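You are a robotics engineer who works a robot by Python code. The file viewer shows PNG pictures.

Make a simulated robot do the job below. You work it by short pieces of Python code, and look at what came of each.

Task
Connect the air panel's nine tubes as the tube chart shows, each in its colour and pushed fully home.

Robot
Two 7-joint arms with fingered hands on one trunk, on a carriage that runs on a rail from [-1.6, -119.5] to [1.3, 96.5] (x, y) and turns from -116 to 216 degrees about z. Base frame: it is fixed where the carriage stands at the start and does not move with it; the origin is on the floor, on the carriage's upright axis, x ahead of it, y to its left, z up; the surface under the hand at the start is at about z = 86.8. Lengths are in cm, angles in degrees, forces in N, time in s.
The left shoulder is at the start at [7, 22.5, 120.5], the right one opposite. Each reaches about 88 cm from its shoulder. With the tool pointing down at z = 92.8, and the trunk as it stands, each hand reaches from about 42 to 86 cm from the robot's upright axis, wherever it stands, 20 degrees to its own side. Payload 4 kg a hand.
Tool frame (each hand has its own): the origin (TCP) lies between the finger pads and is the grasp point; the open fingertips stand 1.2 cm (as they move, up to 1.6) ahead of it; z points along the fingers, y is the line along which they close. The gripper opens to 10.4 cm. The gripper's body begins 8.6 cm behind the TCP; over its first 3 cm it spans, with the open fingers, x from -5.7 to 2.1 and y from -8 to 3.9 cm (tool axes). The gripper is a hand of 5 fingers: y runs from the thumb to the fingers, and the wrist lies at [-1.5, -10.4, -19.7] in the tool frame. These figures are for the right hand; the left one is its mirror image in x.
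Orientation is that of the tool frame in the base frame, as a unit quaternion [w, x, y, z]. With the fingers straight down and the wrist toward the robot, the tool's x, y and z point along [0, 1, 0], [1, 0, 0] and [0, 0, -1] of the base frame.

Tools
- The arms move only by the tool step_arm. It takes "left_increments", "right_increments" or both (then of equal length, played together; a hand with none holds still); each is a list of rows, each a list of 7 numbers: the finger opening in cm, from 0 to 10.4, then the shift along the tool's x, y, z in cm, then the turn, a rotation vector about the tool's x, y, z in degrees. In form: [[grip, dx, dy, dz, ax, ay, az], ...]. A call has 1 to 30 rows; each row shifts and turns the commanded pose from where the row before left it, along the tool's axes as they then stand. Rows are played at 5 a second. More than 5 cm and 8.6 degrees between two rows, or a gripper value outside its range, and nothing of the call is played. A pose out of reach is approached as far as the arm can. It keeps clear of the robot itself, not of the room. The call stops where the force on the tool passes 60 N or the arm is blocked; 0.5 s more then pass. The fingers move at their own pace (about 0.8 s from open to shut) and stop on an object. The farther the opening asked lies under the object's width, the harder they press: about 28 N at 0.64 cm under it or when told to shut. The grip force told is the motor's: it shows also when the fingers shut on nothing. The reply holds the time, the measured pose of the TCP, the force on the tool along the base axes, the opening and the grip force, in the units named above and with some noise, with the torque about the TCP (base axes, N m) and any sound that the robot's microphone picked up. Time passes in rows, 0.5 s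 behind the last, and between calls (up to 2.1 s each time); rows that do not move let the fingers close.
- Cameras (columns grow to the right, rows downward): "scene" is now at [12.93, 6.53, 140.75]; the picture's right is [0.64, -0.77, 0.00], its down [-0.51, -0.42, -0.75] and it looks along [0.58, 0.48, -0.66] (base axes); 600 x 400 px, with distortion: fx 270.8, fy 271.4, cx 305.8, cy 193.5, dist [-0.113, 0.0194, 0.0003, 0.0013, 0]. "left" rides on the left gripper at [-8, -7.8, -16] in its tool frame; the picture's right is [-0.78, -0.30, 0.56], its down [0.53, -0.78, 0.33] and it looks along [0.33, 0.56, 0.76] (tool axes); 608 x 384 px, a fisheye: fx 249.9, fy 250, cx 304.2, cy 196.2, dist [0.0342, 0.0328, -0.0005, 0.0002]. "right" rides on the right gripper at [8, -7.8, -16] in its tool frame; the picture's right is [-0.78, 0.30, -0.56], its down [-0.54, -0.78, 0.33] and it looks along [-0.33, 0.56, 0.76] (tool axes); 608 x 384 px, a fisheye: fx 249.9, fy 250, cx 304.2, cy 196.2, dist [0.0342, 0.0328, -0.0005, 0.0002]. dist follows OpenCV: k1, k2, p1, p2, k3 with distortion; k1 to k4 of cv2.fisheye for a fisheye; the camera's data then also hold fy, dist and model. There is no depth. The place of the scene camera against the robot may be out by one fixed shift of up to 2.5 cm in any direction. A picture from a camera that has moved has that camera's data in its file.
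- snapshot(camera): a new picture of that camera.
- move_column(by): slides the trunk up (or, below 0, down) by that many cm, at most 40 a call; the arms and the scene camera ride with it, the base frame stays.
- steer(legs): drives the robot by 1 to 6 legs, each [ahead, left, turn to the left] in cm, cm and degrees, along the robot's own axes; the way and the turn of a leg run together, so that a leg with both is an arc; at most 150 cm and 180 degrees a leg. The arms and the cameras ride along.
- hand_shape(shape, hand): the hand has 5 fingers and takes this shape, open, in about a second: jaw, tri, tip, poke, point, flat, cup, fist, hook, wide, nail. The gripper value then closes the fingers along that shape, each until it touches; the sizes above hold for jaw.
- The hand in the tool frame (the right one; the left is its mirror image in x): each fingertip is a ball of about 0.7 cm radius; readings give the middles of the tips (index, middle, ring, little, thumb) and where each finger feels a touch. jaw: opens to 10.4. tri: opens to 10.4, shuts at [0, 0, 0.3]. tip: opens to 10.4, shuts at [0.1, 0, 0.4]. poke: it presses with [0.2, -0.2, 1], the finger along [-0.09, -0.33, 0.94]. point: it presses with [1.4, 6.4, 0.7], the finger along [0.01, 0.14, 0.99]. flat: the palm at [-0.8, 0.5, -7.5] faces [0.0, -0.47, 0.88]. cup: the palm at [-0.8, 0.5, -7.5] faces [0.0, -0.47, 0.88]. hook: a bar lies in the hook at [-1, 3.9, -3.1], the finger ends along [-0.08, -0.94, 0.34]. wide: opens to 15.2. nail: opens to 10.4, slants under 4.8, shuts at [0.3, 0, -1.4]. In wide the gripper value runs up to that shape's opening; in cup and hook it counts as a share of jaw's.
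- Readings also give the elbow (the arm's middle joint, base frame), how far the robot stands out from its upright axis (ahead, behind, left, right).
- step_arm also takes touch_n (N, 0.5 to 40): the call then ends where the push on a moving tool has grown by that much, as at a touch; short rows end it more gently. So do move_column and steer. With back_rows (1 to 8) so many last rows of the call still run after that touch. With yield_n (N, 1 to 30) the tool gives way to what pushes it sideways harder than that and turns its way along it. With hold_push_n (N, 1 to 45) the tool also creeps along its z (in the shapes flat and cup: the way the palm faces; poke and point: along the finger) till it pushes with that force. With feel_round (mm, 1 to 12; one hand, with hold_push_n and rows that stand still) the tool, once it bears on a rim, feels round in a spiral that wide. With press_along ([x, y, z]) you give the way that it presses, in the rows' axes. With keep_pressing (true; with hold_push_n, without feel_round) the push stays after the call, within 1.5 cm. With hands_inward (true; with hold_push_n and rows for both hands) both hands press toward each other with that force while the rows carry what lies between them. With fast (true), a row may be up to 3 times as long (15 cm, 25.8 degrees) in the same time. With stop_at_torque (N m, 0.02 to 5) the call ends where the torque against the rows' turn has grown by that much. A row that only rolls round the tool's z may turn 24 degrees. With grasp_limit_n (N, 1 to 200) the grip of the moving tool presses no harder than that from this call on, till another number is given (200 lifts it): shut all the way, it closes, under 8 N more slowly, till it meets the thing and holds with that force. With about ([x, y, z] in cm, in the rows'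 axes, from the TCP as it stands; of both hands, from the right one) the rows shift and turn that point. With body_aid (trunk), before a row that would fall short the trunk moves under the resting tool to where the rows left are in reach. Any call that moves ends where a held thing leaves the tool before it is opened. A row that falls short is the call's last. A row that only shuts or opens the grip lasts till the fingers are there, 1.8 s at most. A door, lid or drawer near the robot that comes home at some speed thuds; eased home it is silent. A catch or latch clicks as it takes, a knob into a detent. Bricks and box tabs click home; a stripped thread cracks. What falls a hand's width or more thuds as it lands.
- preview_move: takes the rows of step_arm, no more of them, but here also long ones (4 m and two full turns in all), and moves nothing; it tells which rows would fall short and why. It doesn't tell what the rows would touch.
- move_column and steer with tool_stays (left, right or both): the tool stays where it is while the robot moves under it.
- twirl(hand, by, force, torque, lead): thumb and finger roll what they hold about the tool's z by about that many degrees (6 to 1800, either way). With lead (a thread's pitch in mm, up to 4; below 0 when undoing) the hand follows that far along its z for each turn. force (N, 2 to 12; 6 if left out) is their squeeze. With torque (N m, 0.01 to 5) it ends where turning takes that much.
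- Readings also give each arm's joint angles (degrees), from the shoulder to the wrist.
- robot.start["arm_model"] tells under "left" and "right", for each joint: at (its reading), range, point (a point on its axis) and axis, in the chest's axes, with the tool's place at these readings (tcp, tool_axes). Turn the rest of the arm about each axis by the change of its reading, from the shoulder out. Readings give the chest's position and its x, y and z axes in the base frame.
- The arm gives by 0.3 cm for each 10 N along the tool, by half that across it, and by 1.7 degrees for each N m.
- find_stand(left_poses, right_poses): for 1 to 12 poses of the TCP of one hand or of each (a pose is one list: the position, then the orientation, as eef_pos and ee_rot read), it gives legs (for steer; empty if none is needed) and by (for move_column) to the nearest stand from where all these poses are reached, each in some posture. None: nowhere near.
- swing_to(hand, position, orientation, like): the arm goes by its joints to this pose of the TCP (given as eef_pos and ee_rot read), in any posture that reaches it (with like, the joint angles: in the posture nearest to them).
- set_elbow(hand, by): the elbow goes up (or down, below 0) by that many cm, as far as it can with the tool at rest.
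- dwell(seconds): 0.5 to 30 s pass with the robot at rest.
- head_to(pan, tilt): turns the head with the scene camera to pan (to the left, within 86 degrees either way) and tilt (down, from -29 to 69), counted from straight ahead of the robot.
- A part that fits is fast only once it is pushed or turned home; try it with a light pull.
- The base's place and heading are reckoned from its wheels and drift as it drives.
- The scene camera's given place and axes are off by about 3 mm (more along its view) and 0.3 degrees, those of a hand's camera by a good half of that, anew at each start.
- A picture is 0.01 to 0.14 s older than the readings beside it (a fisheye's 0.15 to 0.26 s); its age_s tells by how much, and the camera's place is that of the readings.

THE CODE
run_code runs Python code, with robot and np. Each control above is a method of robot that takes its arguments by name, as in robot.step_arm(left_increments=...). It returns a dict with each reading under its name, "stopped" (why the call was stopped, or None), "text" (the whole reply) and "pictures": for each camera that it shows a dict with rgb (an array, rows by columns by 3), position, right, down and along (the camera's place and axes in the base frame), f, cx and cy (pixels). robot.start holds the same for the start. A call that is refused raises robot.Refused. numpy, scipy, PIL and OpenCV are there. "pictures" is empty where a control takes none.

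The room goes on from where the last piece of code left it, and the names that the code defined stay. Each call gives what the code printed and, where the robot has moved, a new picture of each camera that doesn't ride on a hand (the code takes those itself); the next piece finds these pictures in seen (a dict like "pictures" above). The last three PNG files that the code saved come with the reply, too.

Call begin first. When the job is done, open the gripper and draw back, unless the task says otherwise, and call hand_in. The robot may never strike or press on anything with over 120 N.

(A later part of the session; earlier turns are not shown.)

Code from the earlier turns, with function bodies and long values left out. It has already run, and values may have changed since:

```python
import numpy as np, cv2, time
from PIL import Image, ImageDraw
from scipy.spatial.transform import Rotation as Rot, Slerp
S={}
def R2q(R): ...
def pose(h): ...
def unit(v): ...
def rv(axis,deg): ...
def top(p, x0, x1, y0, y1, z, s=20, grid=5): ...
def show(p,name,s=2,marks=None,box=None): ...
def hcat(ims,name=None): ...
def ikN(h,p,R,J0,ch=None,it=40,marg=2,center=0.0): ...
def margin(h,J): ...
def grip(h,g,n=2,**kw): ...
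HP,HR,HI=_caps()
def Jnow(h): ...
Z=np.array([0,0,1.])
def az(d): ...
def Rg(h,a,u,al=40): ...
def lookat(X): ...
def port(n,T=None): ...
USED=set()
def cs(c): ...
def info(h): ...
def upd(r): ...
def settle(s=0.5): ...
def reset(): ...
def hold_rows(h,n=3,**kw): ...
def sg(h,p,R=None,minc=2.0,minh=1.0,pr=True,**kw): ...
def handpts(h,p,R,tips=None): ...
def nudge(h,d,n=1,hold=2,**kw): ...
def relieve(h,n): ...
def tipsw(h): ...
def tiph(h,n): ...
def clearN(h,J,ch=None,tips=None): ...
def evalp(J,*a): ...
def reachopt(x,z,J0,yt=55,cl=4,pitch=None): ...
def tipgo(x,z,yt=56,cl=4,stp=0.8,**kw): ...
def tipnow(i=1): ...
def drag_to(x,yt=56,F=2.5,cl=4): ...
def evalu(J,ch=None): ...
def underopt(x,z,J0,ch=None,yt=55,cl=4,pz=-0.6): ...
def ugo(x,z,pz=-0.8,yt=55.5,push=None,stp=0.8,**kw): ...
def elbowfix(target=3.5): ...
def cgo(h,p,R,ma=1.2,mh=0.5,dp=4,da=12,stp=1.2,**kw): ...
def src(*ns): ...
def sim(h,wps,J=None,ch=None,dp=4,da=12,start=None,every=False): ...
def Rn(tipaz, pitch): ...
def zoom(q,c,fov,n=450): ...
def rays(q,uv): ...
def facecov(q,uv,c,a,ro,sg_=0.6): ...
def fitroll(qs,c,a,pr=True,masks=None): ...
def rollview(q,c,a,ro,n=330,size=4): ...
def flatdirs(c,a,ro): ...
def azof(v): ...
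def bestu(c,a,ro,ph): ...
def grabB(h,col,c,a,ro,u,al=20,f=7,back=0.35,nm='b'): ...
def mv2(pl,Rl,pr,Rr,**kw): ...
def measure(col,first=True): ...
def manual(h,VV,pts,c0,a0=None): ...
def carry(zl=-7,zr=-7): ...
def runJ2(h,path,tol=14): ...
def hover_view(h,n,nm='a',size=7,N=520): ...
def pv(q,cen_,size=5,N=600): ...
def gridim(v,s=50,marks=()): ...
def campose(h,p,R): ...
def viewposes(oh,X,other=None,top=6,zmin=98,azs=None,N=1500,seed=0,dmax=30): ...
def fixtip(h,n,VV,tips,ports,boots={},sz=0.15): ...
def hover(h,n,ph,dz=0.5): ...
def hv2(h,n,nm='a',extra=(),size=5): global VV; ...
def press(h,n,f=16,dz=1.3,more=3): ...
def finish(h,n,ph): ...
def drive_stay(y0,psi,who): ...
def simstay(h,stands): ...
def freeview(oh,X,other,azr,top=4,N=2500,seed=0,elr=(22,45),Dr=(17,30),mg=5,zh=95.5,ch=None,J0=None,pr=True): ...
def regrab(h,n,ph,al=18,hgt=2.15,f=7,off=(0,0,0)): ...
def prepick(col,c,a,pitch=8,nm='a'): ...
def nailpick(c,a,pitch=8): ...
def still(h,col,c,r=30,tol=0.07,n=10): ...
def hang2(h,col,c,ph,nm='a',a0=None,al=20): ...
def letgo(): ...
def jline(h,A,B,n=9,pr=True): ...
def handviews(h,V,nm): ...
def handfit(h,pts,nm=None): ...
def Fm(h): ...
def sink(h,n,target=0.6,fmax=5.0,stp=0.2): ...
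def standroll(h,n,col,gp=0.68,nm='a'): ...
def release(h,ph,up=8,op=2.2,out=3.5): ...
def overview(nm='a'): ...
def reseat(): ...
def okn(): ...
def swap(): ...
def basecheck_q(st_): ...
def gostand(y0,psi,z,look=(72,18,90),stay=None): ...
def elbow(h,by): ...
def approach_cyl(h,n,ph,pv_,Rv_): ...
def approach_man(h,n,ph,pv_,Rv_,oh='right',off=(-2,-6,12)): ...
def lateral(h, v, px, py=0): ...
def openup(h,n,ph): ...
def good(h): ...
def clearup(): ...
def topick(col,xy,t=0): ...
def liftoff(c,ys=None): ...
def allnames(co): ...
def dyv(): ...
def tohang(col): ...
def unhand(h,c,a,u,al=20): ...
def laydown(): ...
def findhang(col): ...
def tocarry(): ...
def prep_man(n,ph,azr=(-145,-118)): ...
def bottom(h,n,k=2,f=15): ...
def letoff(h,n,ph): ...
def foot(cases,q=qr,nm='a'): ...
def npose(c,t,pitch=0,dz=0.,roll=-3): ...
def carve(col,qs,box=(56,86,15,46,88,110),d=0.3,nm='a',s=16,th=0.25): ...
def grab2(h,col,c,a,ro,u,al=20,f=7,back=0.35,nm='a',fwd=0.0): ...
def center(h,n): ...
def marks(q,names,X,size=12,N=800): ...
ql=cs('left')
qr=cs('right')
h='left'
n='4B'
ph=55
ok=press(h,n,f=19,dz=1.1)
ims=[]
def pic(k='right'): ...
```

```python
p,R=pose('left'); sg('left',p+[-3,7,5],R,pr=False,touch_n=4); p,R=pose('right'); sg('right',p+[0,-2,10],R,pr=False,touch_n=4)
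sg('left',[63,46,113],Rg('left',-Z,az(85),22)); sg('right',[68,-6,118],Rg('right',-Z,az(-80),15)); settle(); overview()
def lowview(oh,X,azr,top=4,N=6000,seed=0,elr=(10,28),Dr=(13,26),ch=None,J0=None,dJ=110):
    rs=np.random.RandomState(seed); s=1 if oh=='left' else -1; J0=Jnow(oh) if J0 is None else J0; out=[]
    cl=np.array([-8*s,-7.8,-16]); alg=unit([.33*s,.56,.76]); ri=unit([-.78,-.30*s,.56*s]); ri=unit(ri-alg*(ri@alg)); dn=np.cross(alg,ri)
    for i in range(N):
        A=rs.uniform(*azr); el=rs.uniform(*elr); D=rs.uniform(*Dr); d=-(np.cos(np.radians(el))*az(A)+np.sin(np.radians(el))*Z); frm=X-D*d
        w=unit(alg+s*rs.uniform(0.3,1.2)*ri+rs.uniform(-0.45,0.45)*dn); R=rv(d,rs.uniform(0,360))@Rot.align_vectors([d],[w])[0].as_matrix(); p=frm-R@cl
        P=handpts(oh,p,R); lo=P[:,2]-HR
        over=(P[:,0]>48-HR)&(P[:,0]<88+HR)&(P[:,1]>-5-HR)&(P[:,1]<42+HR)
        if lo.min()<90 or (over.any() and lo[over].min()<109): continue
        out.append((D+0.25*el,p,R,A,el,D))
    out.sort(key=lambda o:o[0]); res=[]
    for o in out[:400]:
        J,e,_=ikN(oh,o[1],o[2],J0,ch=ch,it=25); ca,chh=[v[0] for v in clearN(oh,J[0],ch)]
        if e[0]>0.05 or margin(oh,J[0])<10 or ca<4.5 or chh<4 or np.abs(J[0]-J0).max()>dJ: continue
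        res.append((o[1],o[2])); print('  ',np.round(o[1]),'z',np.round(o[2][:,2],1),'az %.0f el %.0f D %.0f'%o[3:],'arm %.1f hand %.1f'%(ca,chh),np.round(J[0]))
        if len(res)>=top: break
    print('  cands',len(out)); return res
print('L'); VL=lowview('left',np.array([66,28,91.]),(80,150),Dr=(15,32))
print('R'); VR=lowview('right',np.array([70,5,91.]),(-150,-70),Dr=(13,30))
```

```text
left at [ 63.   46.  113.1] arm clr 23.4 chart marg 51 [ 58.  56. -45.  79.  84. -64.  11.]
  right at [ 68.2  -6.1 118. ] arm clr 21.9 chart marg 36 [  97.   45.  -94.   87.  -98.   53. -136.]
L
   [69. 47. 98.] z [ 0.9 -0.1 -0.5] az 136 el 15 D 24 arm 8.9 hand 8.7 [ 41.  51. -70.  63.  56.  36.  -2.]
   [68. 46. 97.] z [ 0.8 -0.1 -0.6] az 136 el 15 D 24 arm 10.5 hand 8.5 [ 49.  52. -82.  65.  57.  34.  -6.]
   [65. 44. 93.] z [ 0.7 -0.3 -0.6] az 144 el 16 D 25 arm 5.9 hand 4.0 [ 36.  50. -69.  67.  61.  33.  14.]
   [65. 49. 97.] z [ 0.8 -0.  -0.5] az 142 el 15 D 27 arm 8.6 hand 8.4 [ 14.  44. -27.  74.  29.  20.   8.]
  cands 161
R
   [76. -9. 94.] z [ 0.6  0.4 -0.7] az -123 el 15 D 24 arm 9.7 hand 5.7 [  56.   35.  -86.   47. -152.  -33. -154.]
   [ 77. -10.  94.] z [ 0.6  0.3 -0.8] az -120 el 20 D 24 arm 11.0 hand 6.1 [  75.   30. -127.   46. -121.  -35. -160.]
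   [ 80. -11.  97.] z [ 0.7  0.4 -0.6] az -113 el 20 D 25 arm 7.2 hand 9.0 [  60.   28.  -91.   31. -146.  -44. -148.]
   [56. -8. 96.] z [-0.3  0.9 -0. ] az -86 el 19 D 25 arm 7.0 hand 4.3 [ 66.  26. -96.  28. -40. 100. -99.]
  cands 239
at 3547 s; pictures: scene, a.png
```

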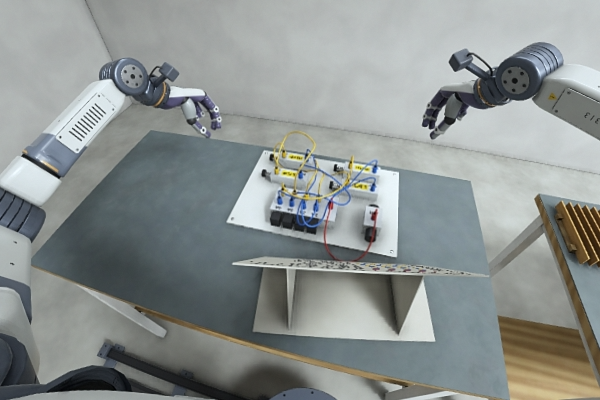

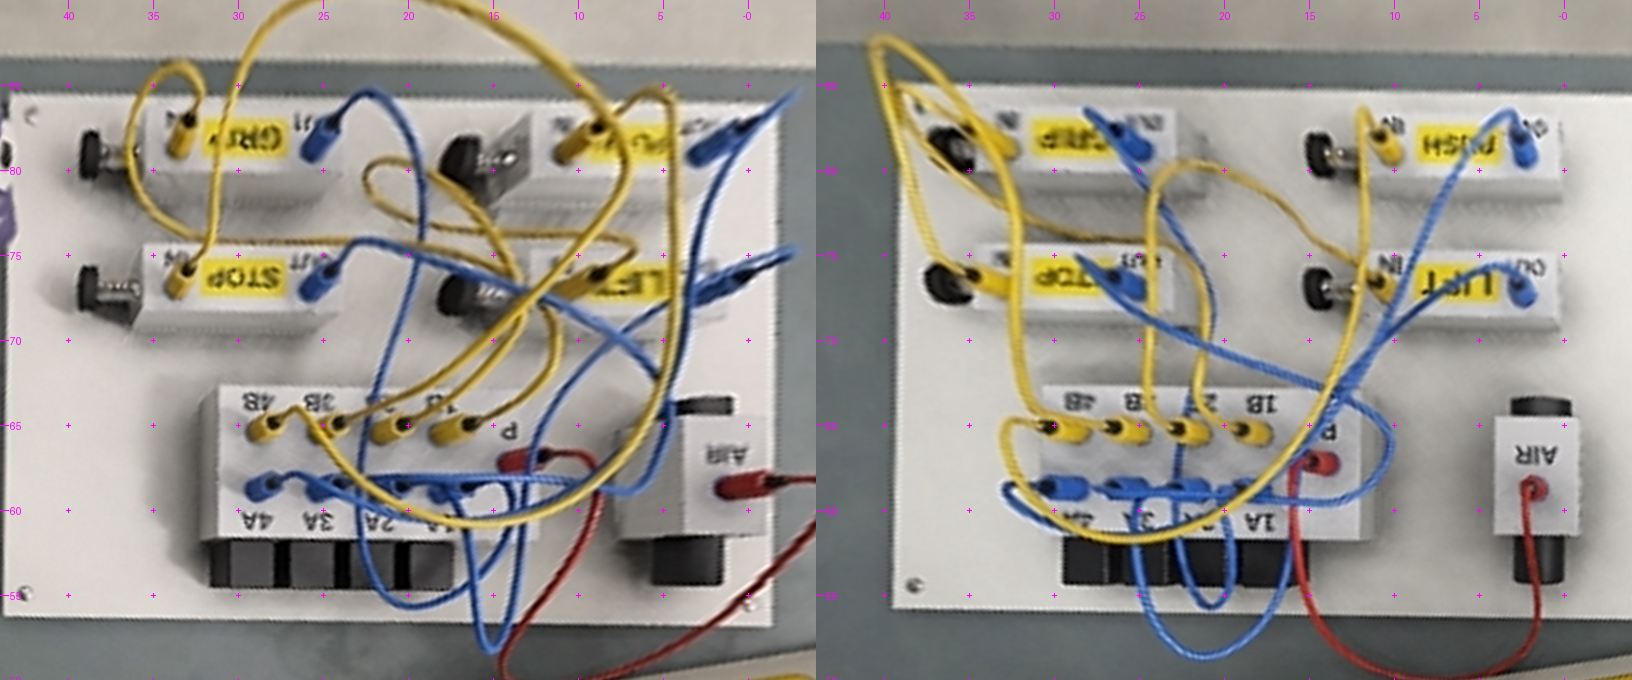

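```python
sim('left',[(VL[1][0]+[0,4,14],VL[1][1]),VL[1]]); sim('right',[(VR[1][0]+[0,-4,16],VR[1][1]),VR[1]])
for k,V_ in (('left',VL[1]),('right',VR[1])):
    P=handpts(k,*V_); print(k,(P-HR[:,None]).min(0).round(1),(P+HR[:,None]).max(0).round(1),np.round(campose(k,*V_)[0],1))
```

```text
[ 68.4  49.5 111.3] arm 20.7 hand 21.9 marg 46 err 0.00 [ 24.  45. -12.  80. 118. -26. -93.] elbow [ 16.  55. 112.] wrist [ 48.  58. 115.]
[68.4 45.5 97.3] arm 10.4 hand 8.5 marg 42 err 0.00 [  20.   27.   -4.   65.  122.  -34. -119.] elbow [ 17.  47. 105.] wrist [ 48.  54. 101.]
[ 76.7 -13.5 110.1] arm 20.2 hand 17.1 marg 1 err 0.00 [ 102.   40. -141.   67. -122.  -31. -151.] elbow [ 36. -33. 137.] wrist [ 62. -28. 120.]
[76.7 -9.5 94.1] arm 11.0 hand 6.1 marg 8 err 0.00 [  77.   29. -132.   46. -115.  -37. -162.] elbow [ 38. -28. 125.] wrist [ 62. -24. 104.]
left [43.1 42.1 95.1] [ 70.5  59.  106.9] [48.9 44.3 97.5]
right [ 55.6 -28.6  92.1] [ 78.9  -6.2 109. ] [ 58.7 -14.9  99.4]
at 3547 s; pictures: none, as the robot has not moved
```

```python
sg('left',VL[1][0]+[0,4,14],VL[1][1],stp=1.5); sg('left',*VL[1],stp=1.0,touch_n=5); settle(); qA=cs('left')
def seats(q,names,size=5,N=300,nm='a',ncol=6):
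    ims=[]
    for k in names:
        v=pv(q,port(k)+1.0*Z,size,N); im=gridim(v,marks=[]) if False else Image.fromarray(np.asarray(v['rgb']).astype('uint8')); d=port(k)-q['position']
        ImageDraw.Draw(im).text((4,4),'%s el%.0f D%.0f'%(k,np.degrees(np.arcsin(-d[2]/np.linalg.norm(d))),np.linalg.norm(d)),fill=(255,0,255)); ims.append(im)
    rows=[ims[i:i+ncol] for i in range(0,len(ims),ncol)]; out=Image.new('RGB',(N*min(ncol,len(ims)),N*len(rows)),'white')
    for j,r in enumerate(rows):
        for i,im in enumerate(r): out.paste(im,(i*N,j*N))
    hcat([out],nm)
seats(qA,['4A','3A','2A','1A','P','AIR','4B','3B','2B','1B','STOPIN','STOPOUT','GRIPIN','GRIPOUT','LIFTIN','LIFTOUT','PUSHIN','PUSHOUT']); hcat([zoom(qA,[66,24,92],45,1100)],'b')
for V_ in (VR[0],VR[2],VR[3]): sim('right',[(V_[0]+[0,-4,14],V_[1]),V_])
```

```text
left at [ 68.4  49.4 111.4] arm clr 19.9 table marg 48 [ 24.  44. -10.  79. 116. -28. -92.]
  left at [68.4 45.3 97.3] arm clr 10.0 table marg 43 [  20.   26.   -2.   65.  121.  -35. -120.]
[ 75.8 -13.3 107.9] arm 18.2 hand 13.7 marg 2 err 0.00 [  93.   44. -133.   68. -110.  -36. -165.] elbow [ 35. -35. 133.] wrist [ 60. -28. 115.]
[75.8 -9.3 93.9] arm 9.8 hand 5.7 marg 2 err 0.00 [  72.   30. -129.   47. -106.  -44. -169.] elbow [ 37. -28. 123.] wrist [ 60. -24. 101.]
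[ 79.6 -15.3 111.4] arm 19.6 hand 18.0 marg 12 err 0.00 [  90.   41. -129.   56. -114.  -42. -154.] elbow [ 36. -34. 132.] wrist [ 63. -30. 116.]
[ 79.6 -11.3  97.4] arm 7.6 hand 9.0 marg 15 err 0.00 [  69.   26. -126.   31. -110.  -51. -155.] elbow [ 38. -26. 121.] wrist [ 63. -26. 102.]
[ 56.4 -11.7 109.6] arm 17.6 hand 11.3 marg 12 err 0.00 [ 79.  42. -95.  51. -39. 103. -85.] elbow [ 36. -34. 128.] wrist [ 66. -29. 120.]
[56.4 -7.7 95.6] arm 7.0 hand 4.3 marg 14 err 0.00 [ 66.  26. -96.  28. -40. 100. -99.] elbow [ 38. -25. 120.] wrist [ 66. -25. 106.]
at 3557 s; pictures: scene, a.png, b.png
```

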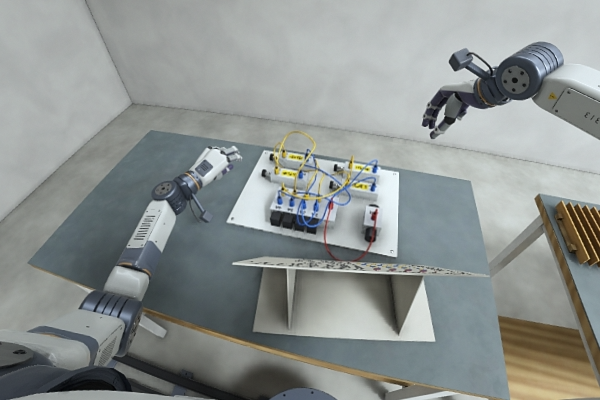

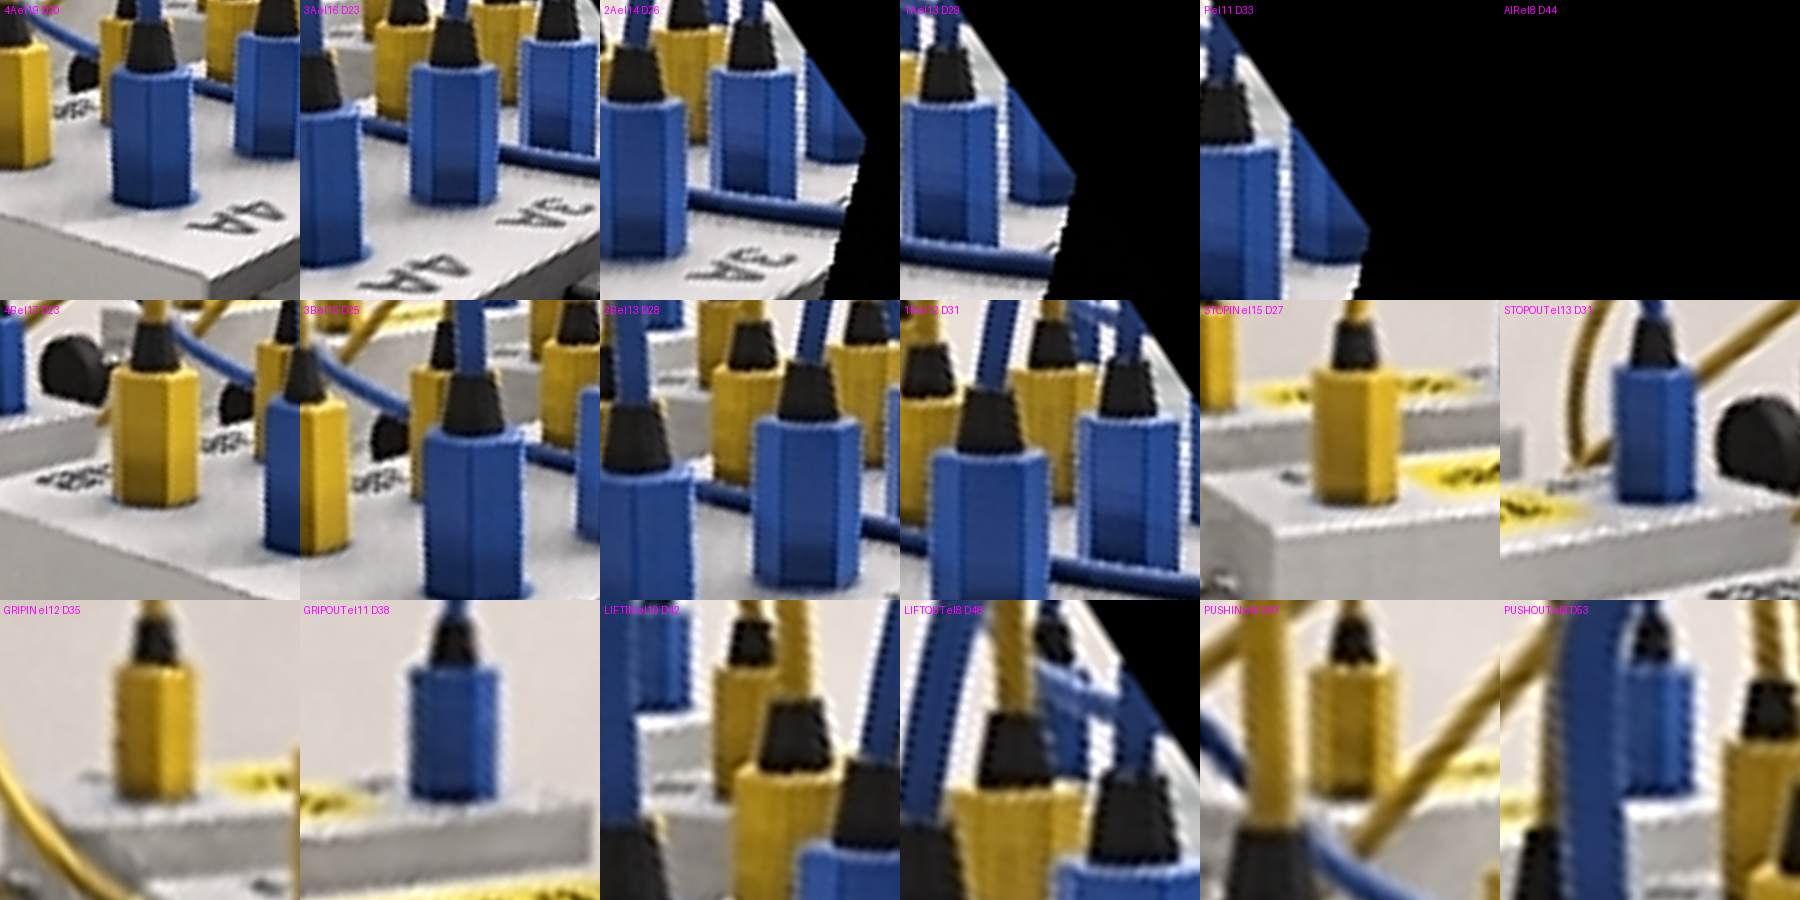

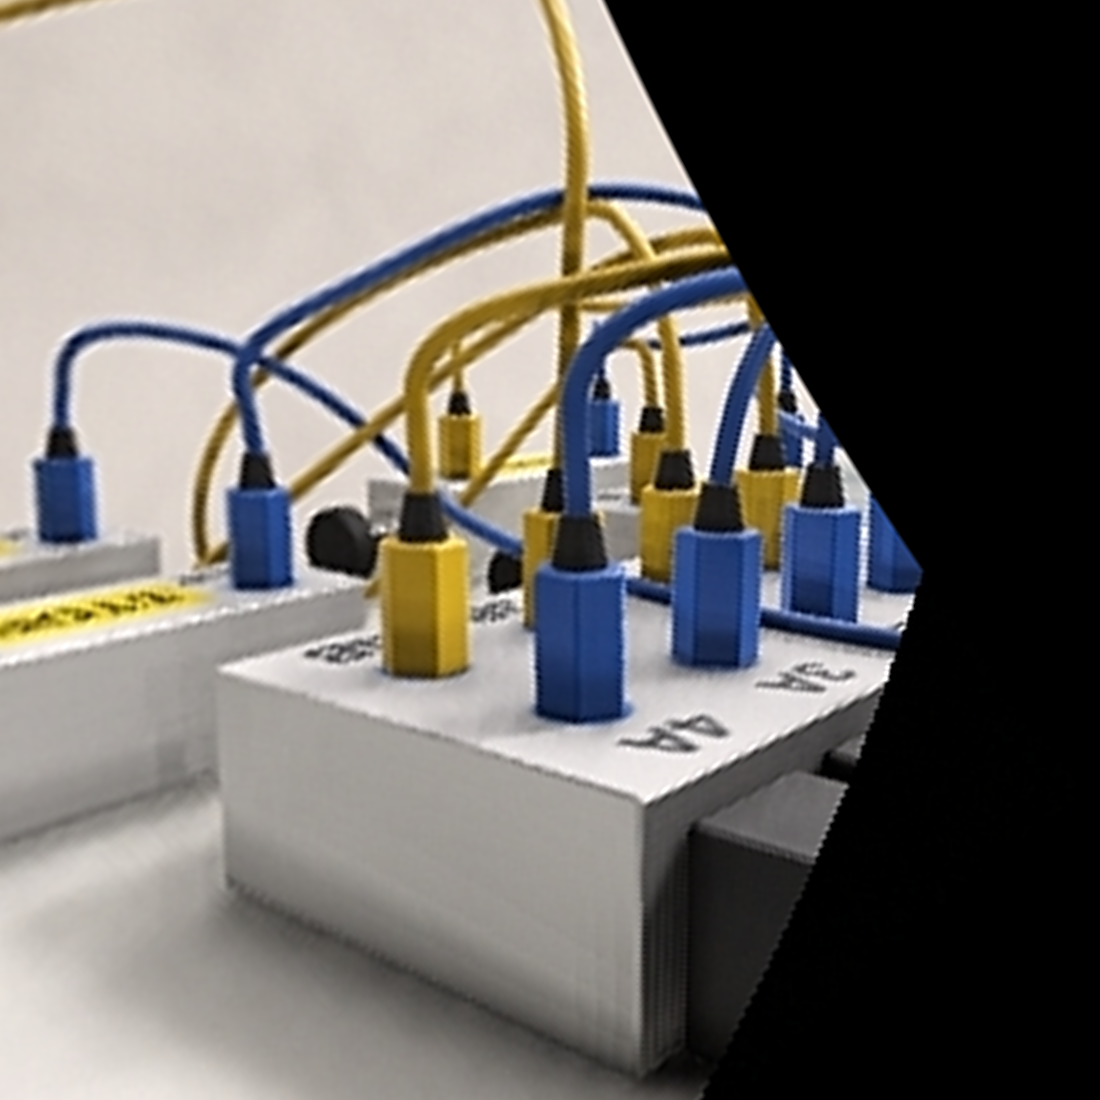

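```python
V_=VR[2]; sg('right',V_[0]+[0,-4,14],V_[1],stp=1.5); sg('right',*V_,stp=1.0,touch_n=5); settle(); qB=cs('right')
seats(qB,['4A','3A','2A','1A','P','AIR','4B','3B','2B','1B','STOPIN','STOPOUT','GRIPIN','GRIPOUT','LIFTIN','LIFTOUT','PUSHIN','PUSHOUT']); hcat([zoom(qB,[68,10,92],60,1100)],'b')
```

```text
right at [ 79.8 -15.2 111.5] arm clr 17.6 chart marg 20 [  87.   43. -121.   56. -121.  -38. -152.]
  right at [ 79.7 -11.4  97.5] arm clr 7.1 chart marg 18 [  67.   28. -117.   32. -119.  -49. -154.]
at 3568 s; pictures: scene, a.png, b.png
```

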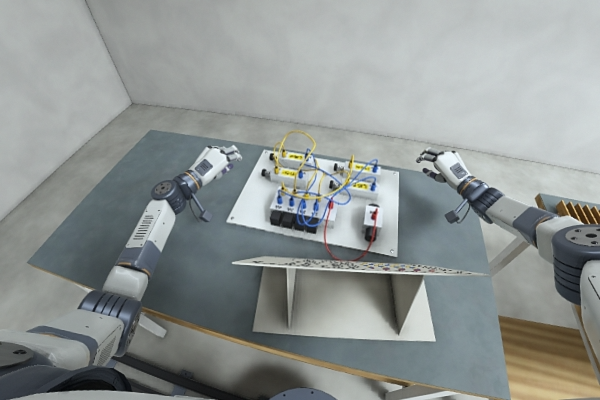

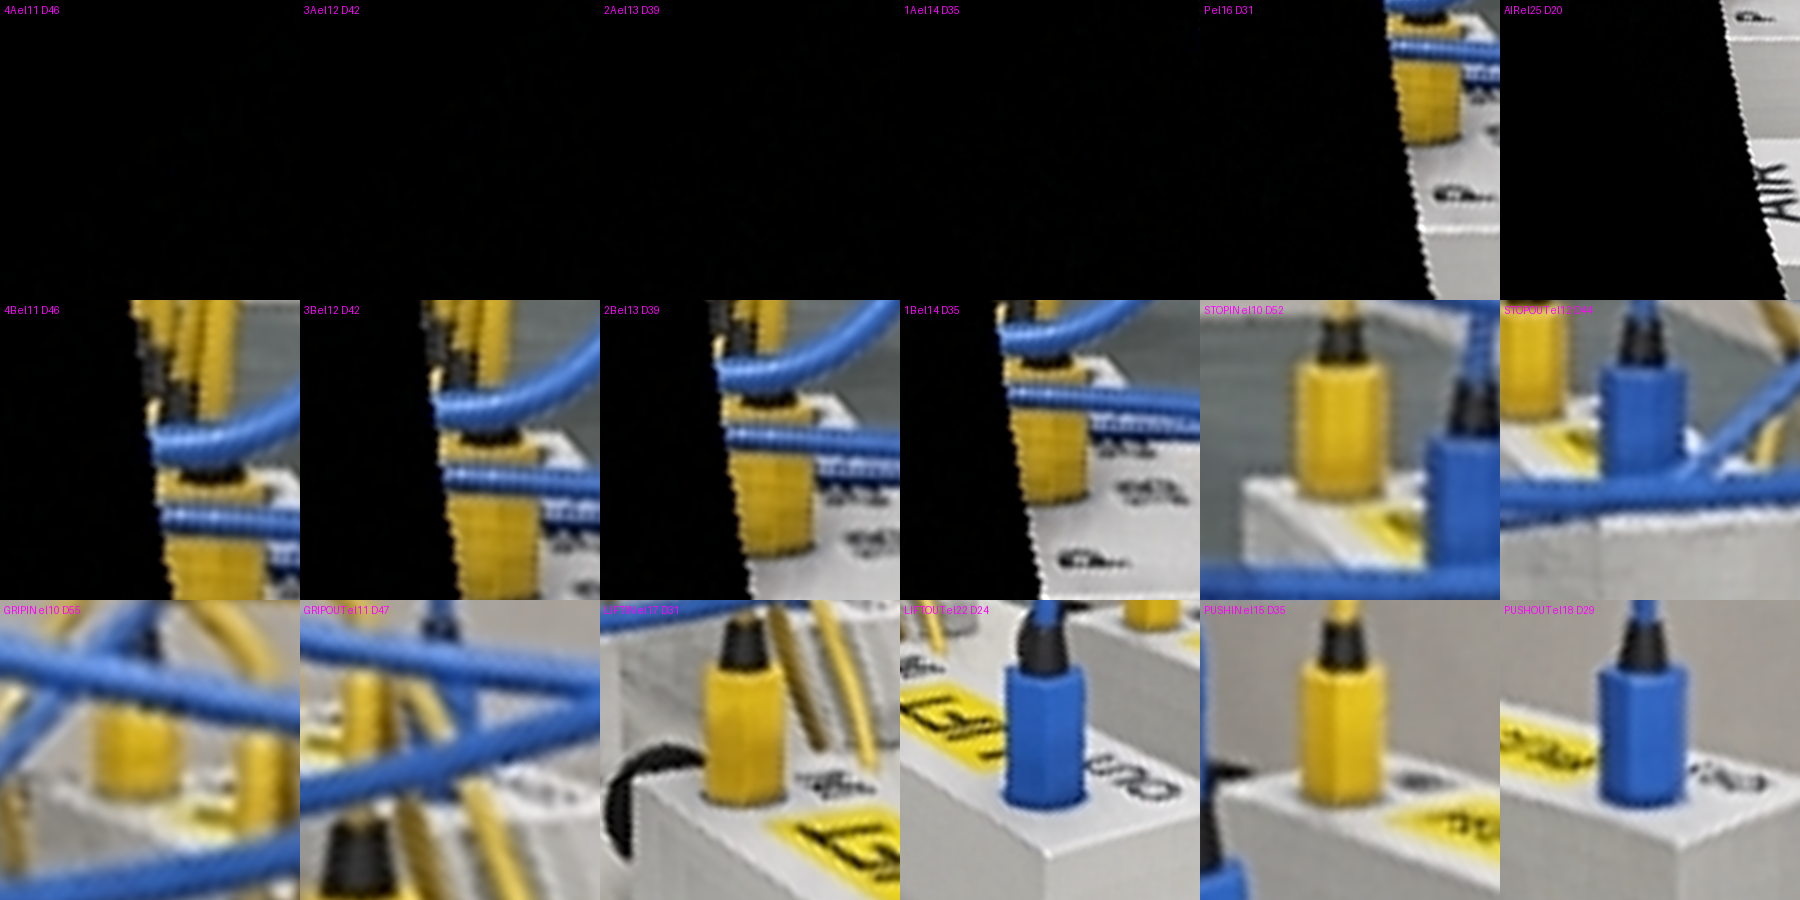

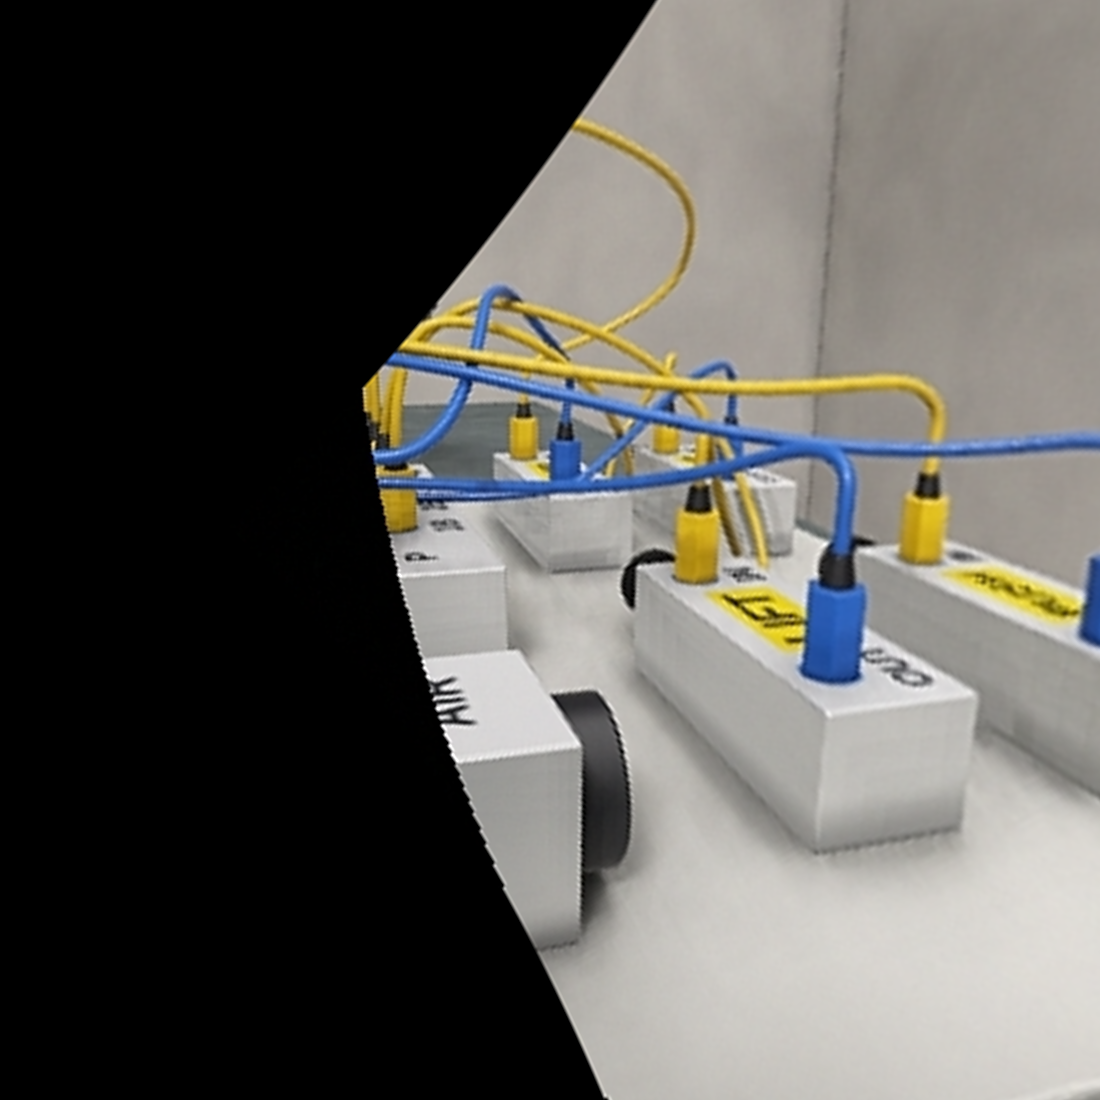

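```python
p,R=pose('right'); cp_=campose('right',p,R)[0]; T=rv(Z,20); p2=cp_+T@(p-cp_)+[-3,-6,0]; R2=T@R
sim('right',[(p2,R2)]); P=handpts('right',p2,R2); print((P-HR[:,None]).min(0).round(1),(P+HR[:,None]).max(0).round(1),np.round(campose('right',p2,R2)[0],1))
sg('right',p2,R2,stp=1.0,touch_n=5); settle(); qC=cs('right')
seats(qC,['AIR','P','1A','1B','2A','2B']); hcat([zoom(qC,[63,10,92],40,900)],'b')
```

```text
[ 73.9 -11.3  97.5] arm 6.4 hand 9.1 marg 18 err 0.00 [  66.   25. -125.   20. -130.  -72. -140.] elbow [ 37. -25. 119.] wrist [ 64. -31. 102.]
[ 54.9 -35.8  95.1] [ 76.5  -8.7 106.8] [ 57.9 -22.3  99.3]
  right at [ 74.  -11.3  97.5] arm clr 5.7 chart marg 16 [  65.   25. -125.   18. -130.  -72. -139.]
at 3572 s; pictures: scene, a.png, b.png
```

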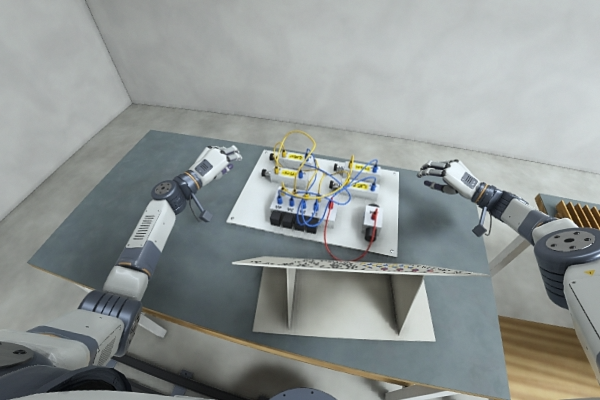

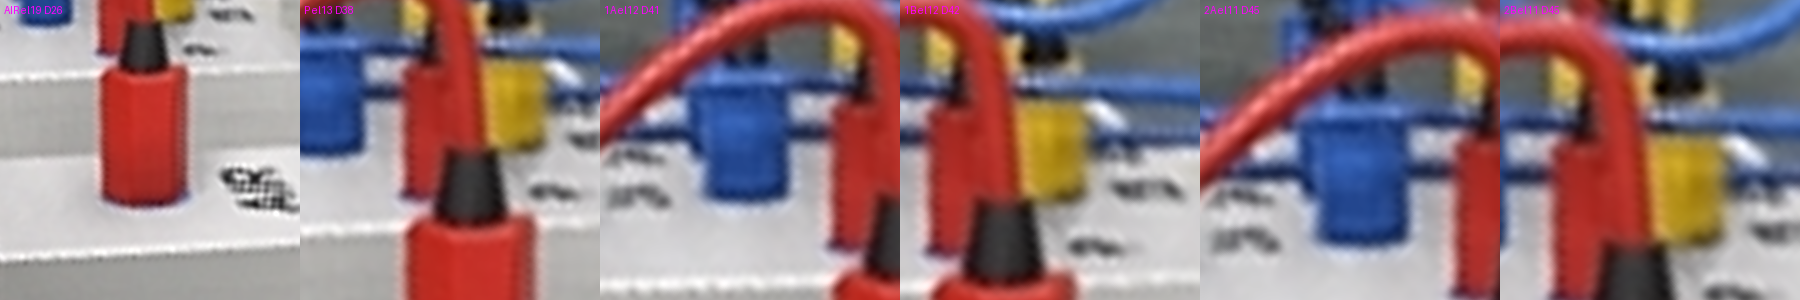

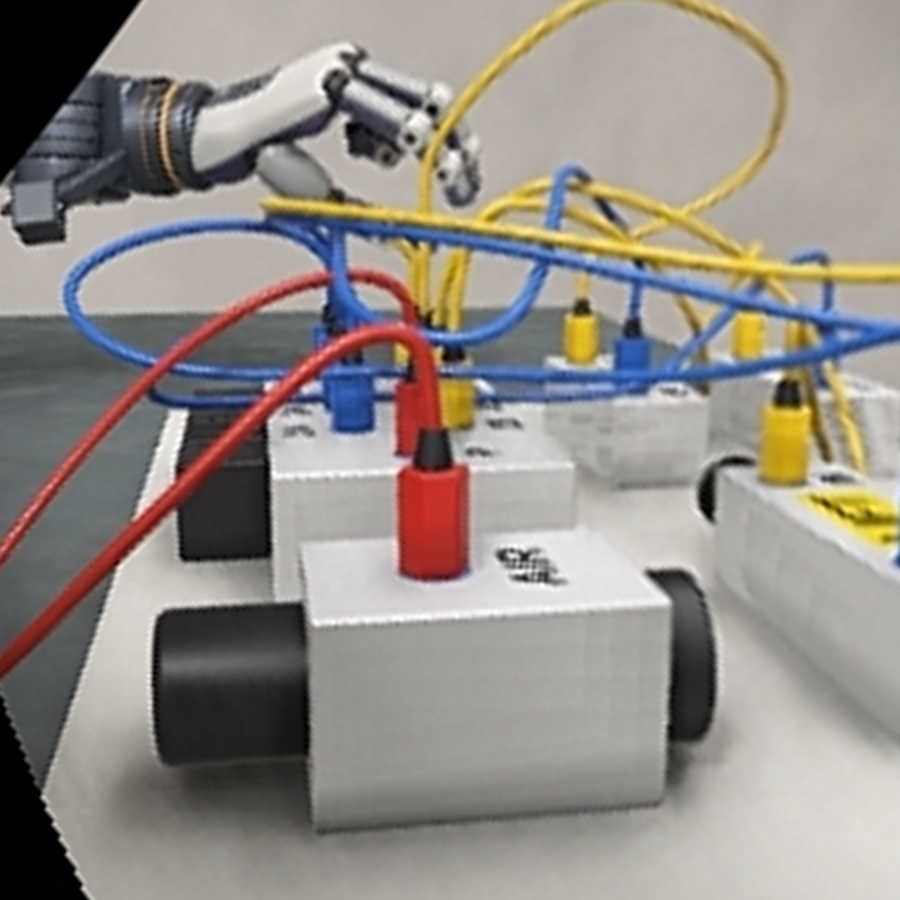

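```python
p,R=pose('right'); sg('right',[78,-15,112],VR[2][1],stp=1.2,touch_n=5); sg('right',[68,-12,119],Rg('right',-Z,az(-80),15),stp=1.5)
p,R=pose('left'); sg('left',p+[0,4,14],R,stp=1.2,touch_n=5); sg('left',[63,46,116],Rg('left',-Z,az(85),22),stp=1.5)
sg('left',[62,24,122],Rg('left',-Z,az(60),20),stp=1.5); settle(); ql=cs('left'); qr=cs('right')
hcat([zoom(ql,[42,8,99],50,800),top(qr,50,90,-6,44,91,s=17)],'a')
```

```text
right at [ 78.1 -15.  112.2] arm clr 18.1 chart marg 17 [  88.   46. -121.   63. -119.  -37. -155.]
  off by [ 4.05 -1.3  -2.71] 27.1 [121.8, 43.1, -147.7, 87.1, -119.8, -2.5, -115.0]
Traceback (most recent call last):
  File "code421", line 1, in <module>
    p,R=pose('right'); sg('right',[78,-15,112],VR[2][1],stp=1.2,touch_n=5); sg('right',[68,-12,119],Rg('right',-Z,az(-80),15),stp=1.5)
                                                                            ~~^^^^^^^^^^^^^^^^^^^^^^^^^^^^^^^^^^^^^^^^^^^^^^^^^^^^^^^^
  File "code55", line 9, in sg
    go(h,pp,RR,**kw)
    ~~^^^^^^^^^^^^^^
Stop: fell short
at 3582 s; pictures: scene
```

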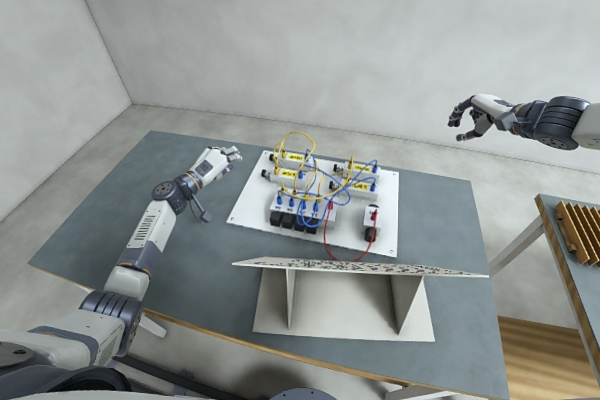

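```python
reset(); print(pose('right')[0],S['right_ft_force'],S['right_elbow']); elbow('right',-7)
sim('right',[([68,-12,119],Rg('right',-Z,az(-80),15))])
```

```text
[ 72.06 -13.31 116.28] [-0.8, -0.5, 0.5] [32.1, -35.08, 145.08]
  elbow [31.85, -35.12, 144.97] [ 121.   44. -147.   87. -130.   -2. -106.]
[ 68 -12 119] arm 22.4 hand 24.3 marg 8 err 0.00 [ 125.   42. -138.   86.  -64.   32. -153.] elbow [ 32. -34. 147.] wrist [ 59. -20. 138.]
at 3583 s; pictures: scene
```

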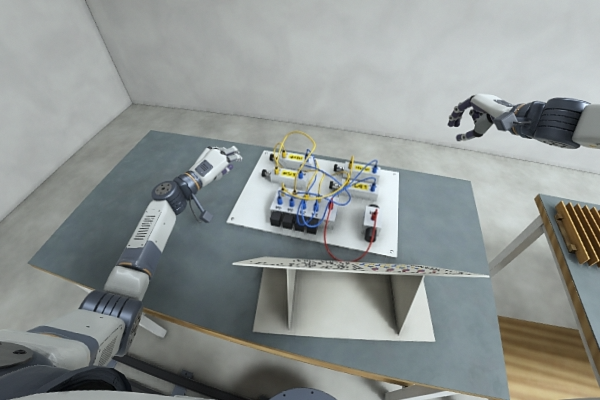

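```python
pT,RT=np.array([68,-16,120.]),Rg('right',-Z,az(-80),15); J1=ikN('right',pT,RT,np.array([97,45,-94,87,-98,53,-136.]),it=25)[0][0]; J0=Jnow('right')
cl=[[round(float(v[0]),1) for v in clearN('right',J0+(J1-J0)*t)] for t in np.linspace(0,1,7)]; print(np.round(J1),cl); assert min(min(x) for x in cl)>12
r=robot.swing_to(hand='right',position=[float(v) for v in pT],orientation=[float(v) for v in R2q(RT)],like=[float(v) for v in J1]); upd(r); reset(); print(r['stopped'],pose('right')[0],np.round(Jnow('right')))
p,R=pose('left'); sim('left',[(p+[0,4,14],R),([63,46,118],Rg('left',-Z,az(85),22)),([62,26,122],Rg('left',-Z,az(60),20))])
```

```text
[  98.   55.  -92.   84.  -88.   55. -152.] [[23.0, 22.7], [23.5, 23.4], [24.1, 24.2], [24.6, 25.4], [25.0, 26.7], [25.3, 28.2], [25.2, 27.2]]
None [ 68.   -15.98 119.86] [  95.   55.  -89.   84.  -90.   56. -152.]
[ 68.4  49.4 111.1] arm 13.2 hand 11.7 marg 44 err 0.00 [ 24.  44. -10.  79. 117. -27. -94.] elbow [ 16.  55. 111.] wrist [ 48.  58. 115.]
[ 63  46 118] arm 24.2 hand 22.6 marg 50 err 0.00 [ 70.  59. -56.  79.  91. -65.  13.] elbow [ 23.  60. 128.] wrist [ 53.  56. 136.]
[ 62  26 122] arm 21.4 hand 28.1 marg 43 err 0.00 [ 78.  41. -59.  83.  91. -72.  11.] elbow [ 31.  53. 129.] wrist [ 57.  38. 140.]
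at 3586 s; pictures: scene
```

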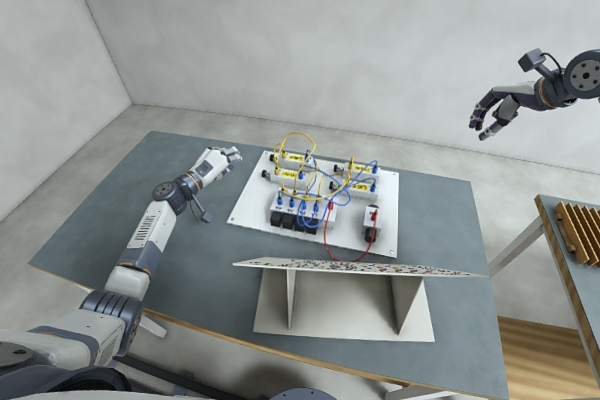

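```python
p,R=pose('left'); sg('left',p+[0,4,14],R,stp=1.2,touch_n=5); sg('left',[63,46,118],Rg('left',-Z,az(85),22),stp=1.5)
sg('left',[60,24,120],Rg('left',-Z,az(45),15),stp=1.5); settle(); ql=cs('left'); qr=cs('right')
hcat([zoom(ql,[42,8,99],62,800),top(ql,50,90,-6,44,91,s=17)],'a')
```

```text
left at [ 68.5  49.6 111.3] arm clr 20.0 table marg 48 [ 24.  43. -10.  79. 116. -28. -92.]
  left at [ 63.2  46.  118.1] arm clr 24.0 chart marg 47 [ 68.  57. -50.  78.  88. -68.  13.]
  left at [ 60.2  24.  120.3] arm clr 19.2 chart marg 37 [ 74.  37. -54.  83.  91. -78.  -2.]
at 3601 s; pictures: scene, a.png
```

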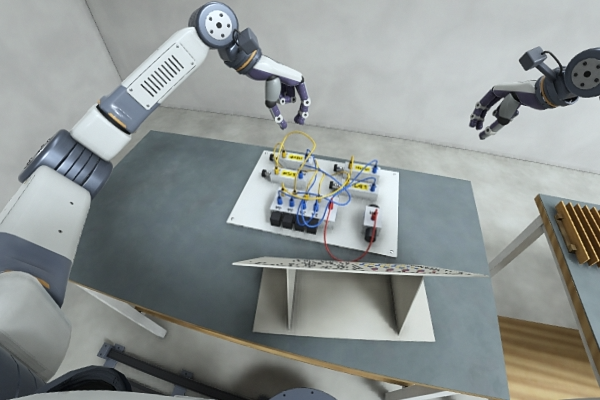

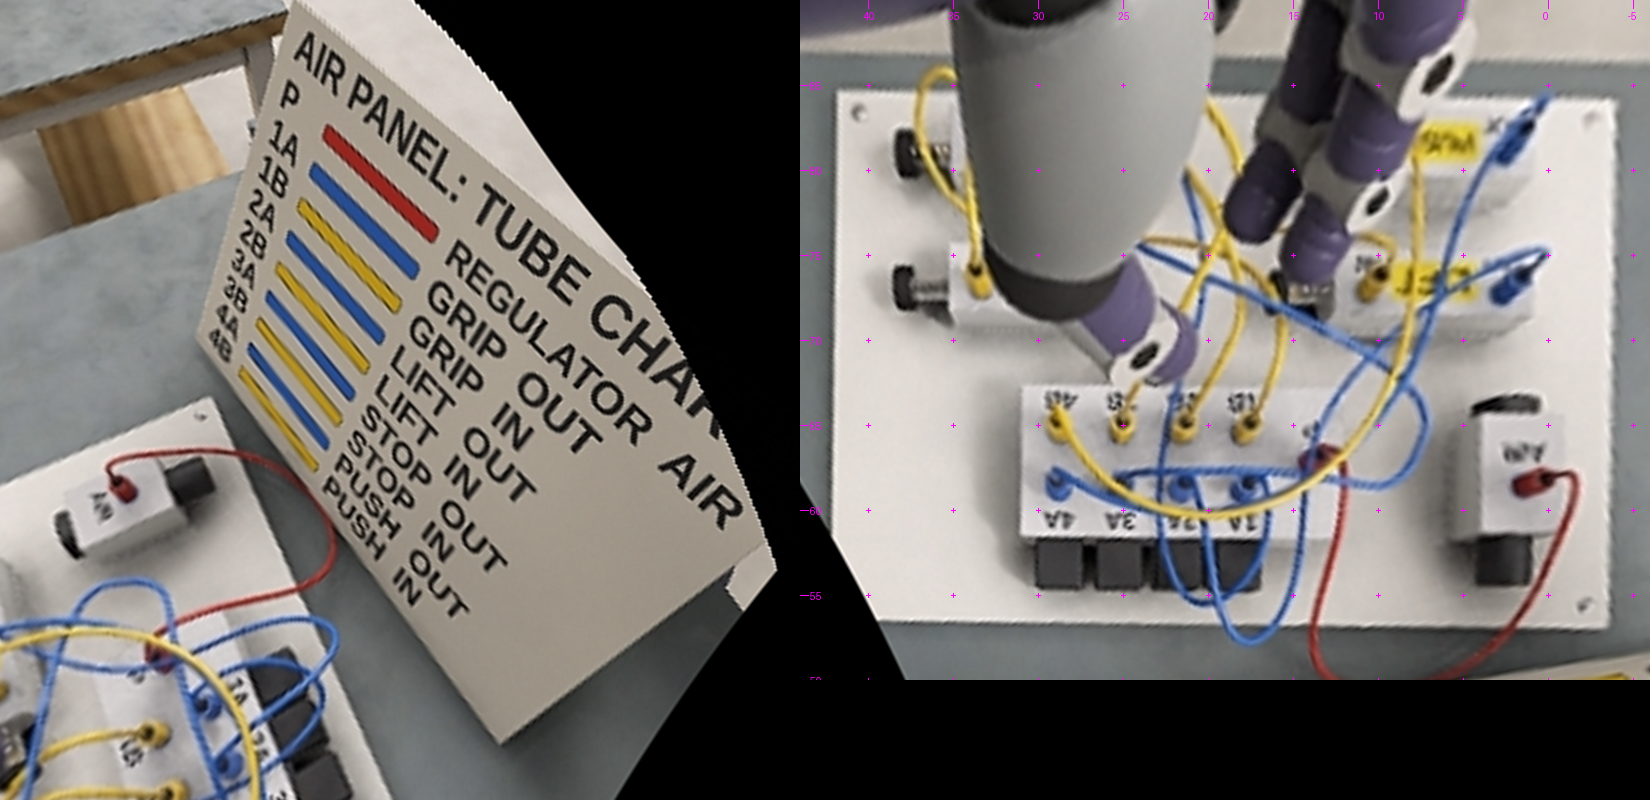

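```python
sg('left',[54,50,124],Rg('left',-Z,az(75),18),stp=2); sg('right',[58,-28,124],Rg('right',-Z,az(-75),15),stp=2)
grip('left',10.4,4,grasp_limit_n=20); grip('right',10.4,4,grasp_limit_n=20); lookat([64,18,90]); settle(10); info('left'); info('right')
qs_=cs('scene'); q0=robot.start['pictures']['scene']
hcat([zoom(qs_,[68,18,92],50,760),top(qs_,20,95,-36,100,86,s=6),top(q0,20,95,-36,100,86,s=6)],'a')
```

```text
left at [ 54.1  50.  124.1] arm clr 26.1 chart marg 37 [ 68.  70. -44.  87.  99. -78.   3.]
  right at [ 57.9 -28.1 123.9] arm clr 28.4 chart marg 1 [  97.   77.  -82.   93.  -78.   66. -171.]
  left w 10.33 gf 0.0 F [1.0, 0.0, -0.3] tips [-0.9, 5.8, 0.28] [0.07, -5.94, 0.22] touch None
  right w 9.64 gf 0.2 F [0.1, 1.6, 0.4] tips [0.88, 5.82, 0.33] [0.0, -5.9, 0.25] touch None
at 3627 s; pictures: scene
```

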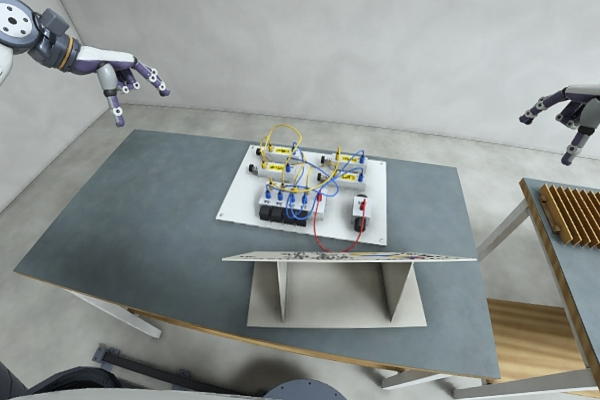

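```python
qs_=cs('scene'); q0=robot.start['pictures']['scene']
hcat([zoom(qs_,[68,18,92],50,700),top(qs_,20,95,-36,100,86,s=4.5),top(q0,20,95,-36,100,86,s=4.5)],'c'); print('saved')
```

```text
saved
at 3629 s; pictures: c.png
```

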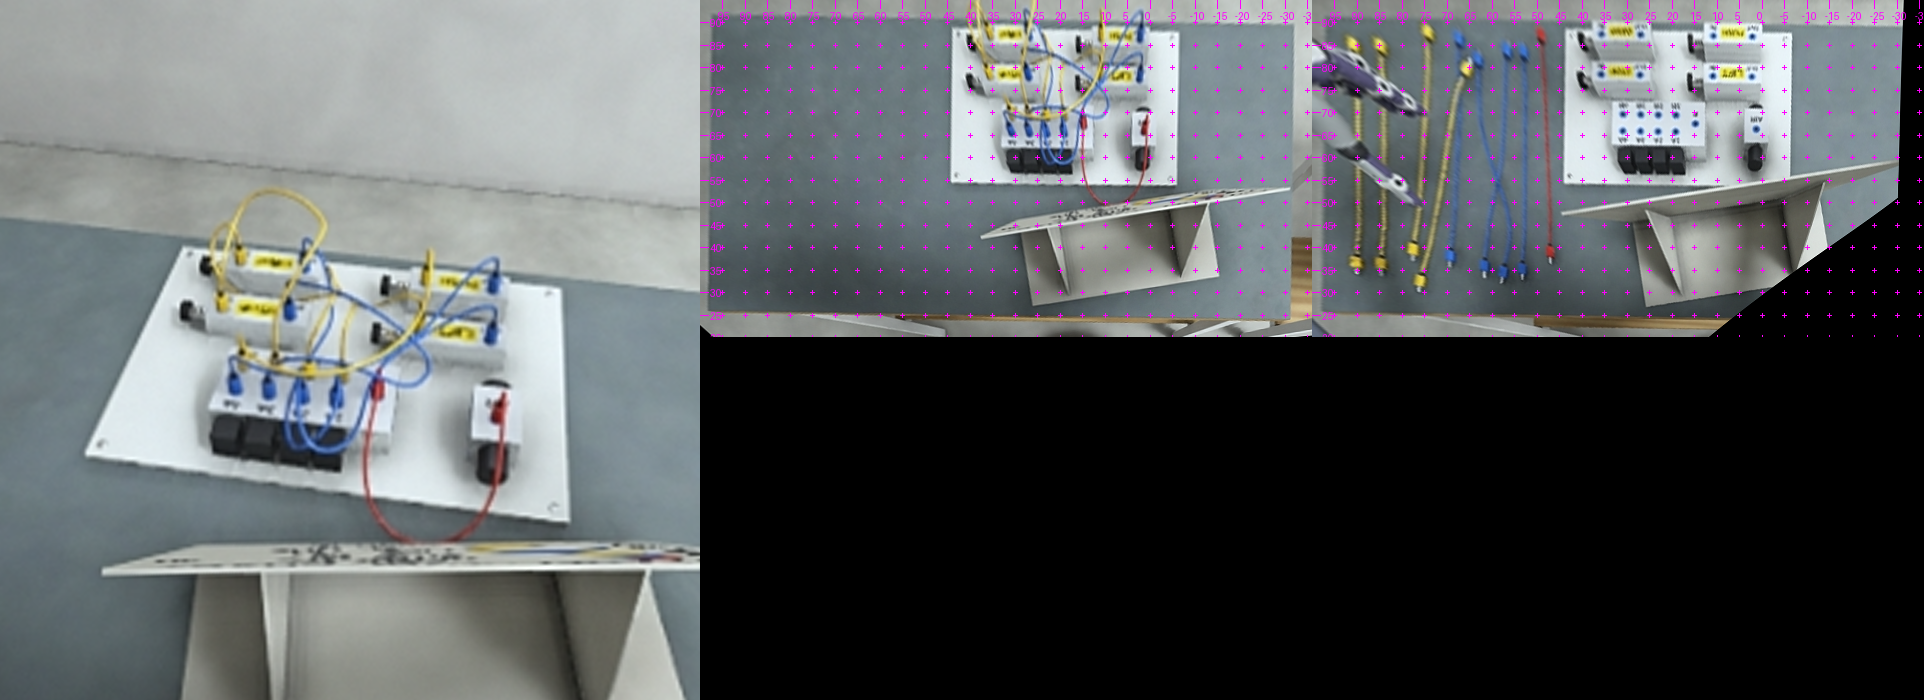

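Request:
hand_in()

```text
Handed in.
```

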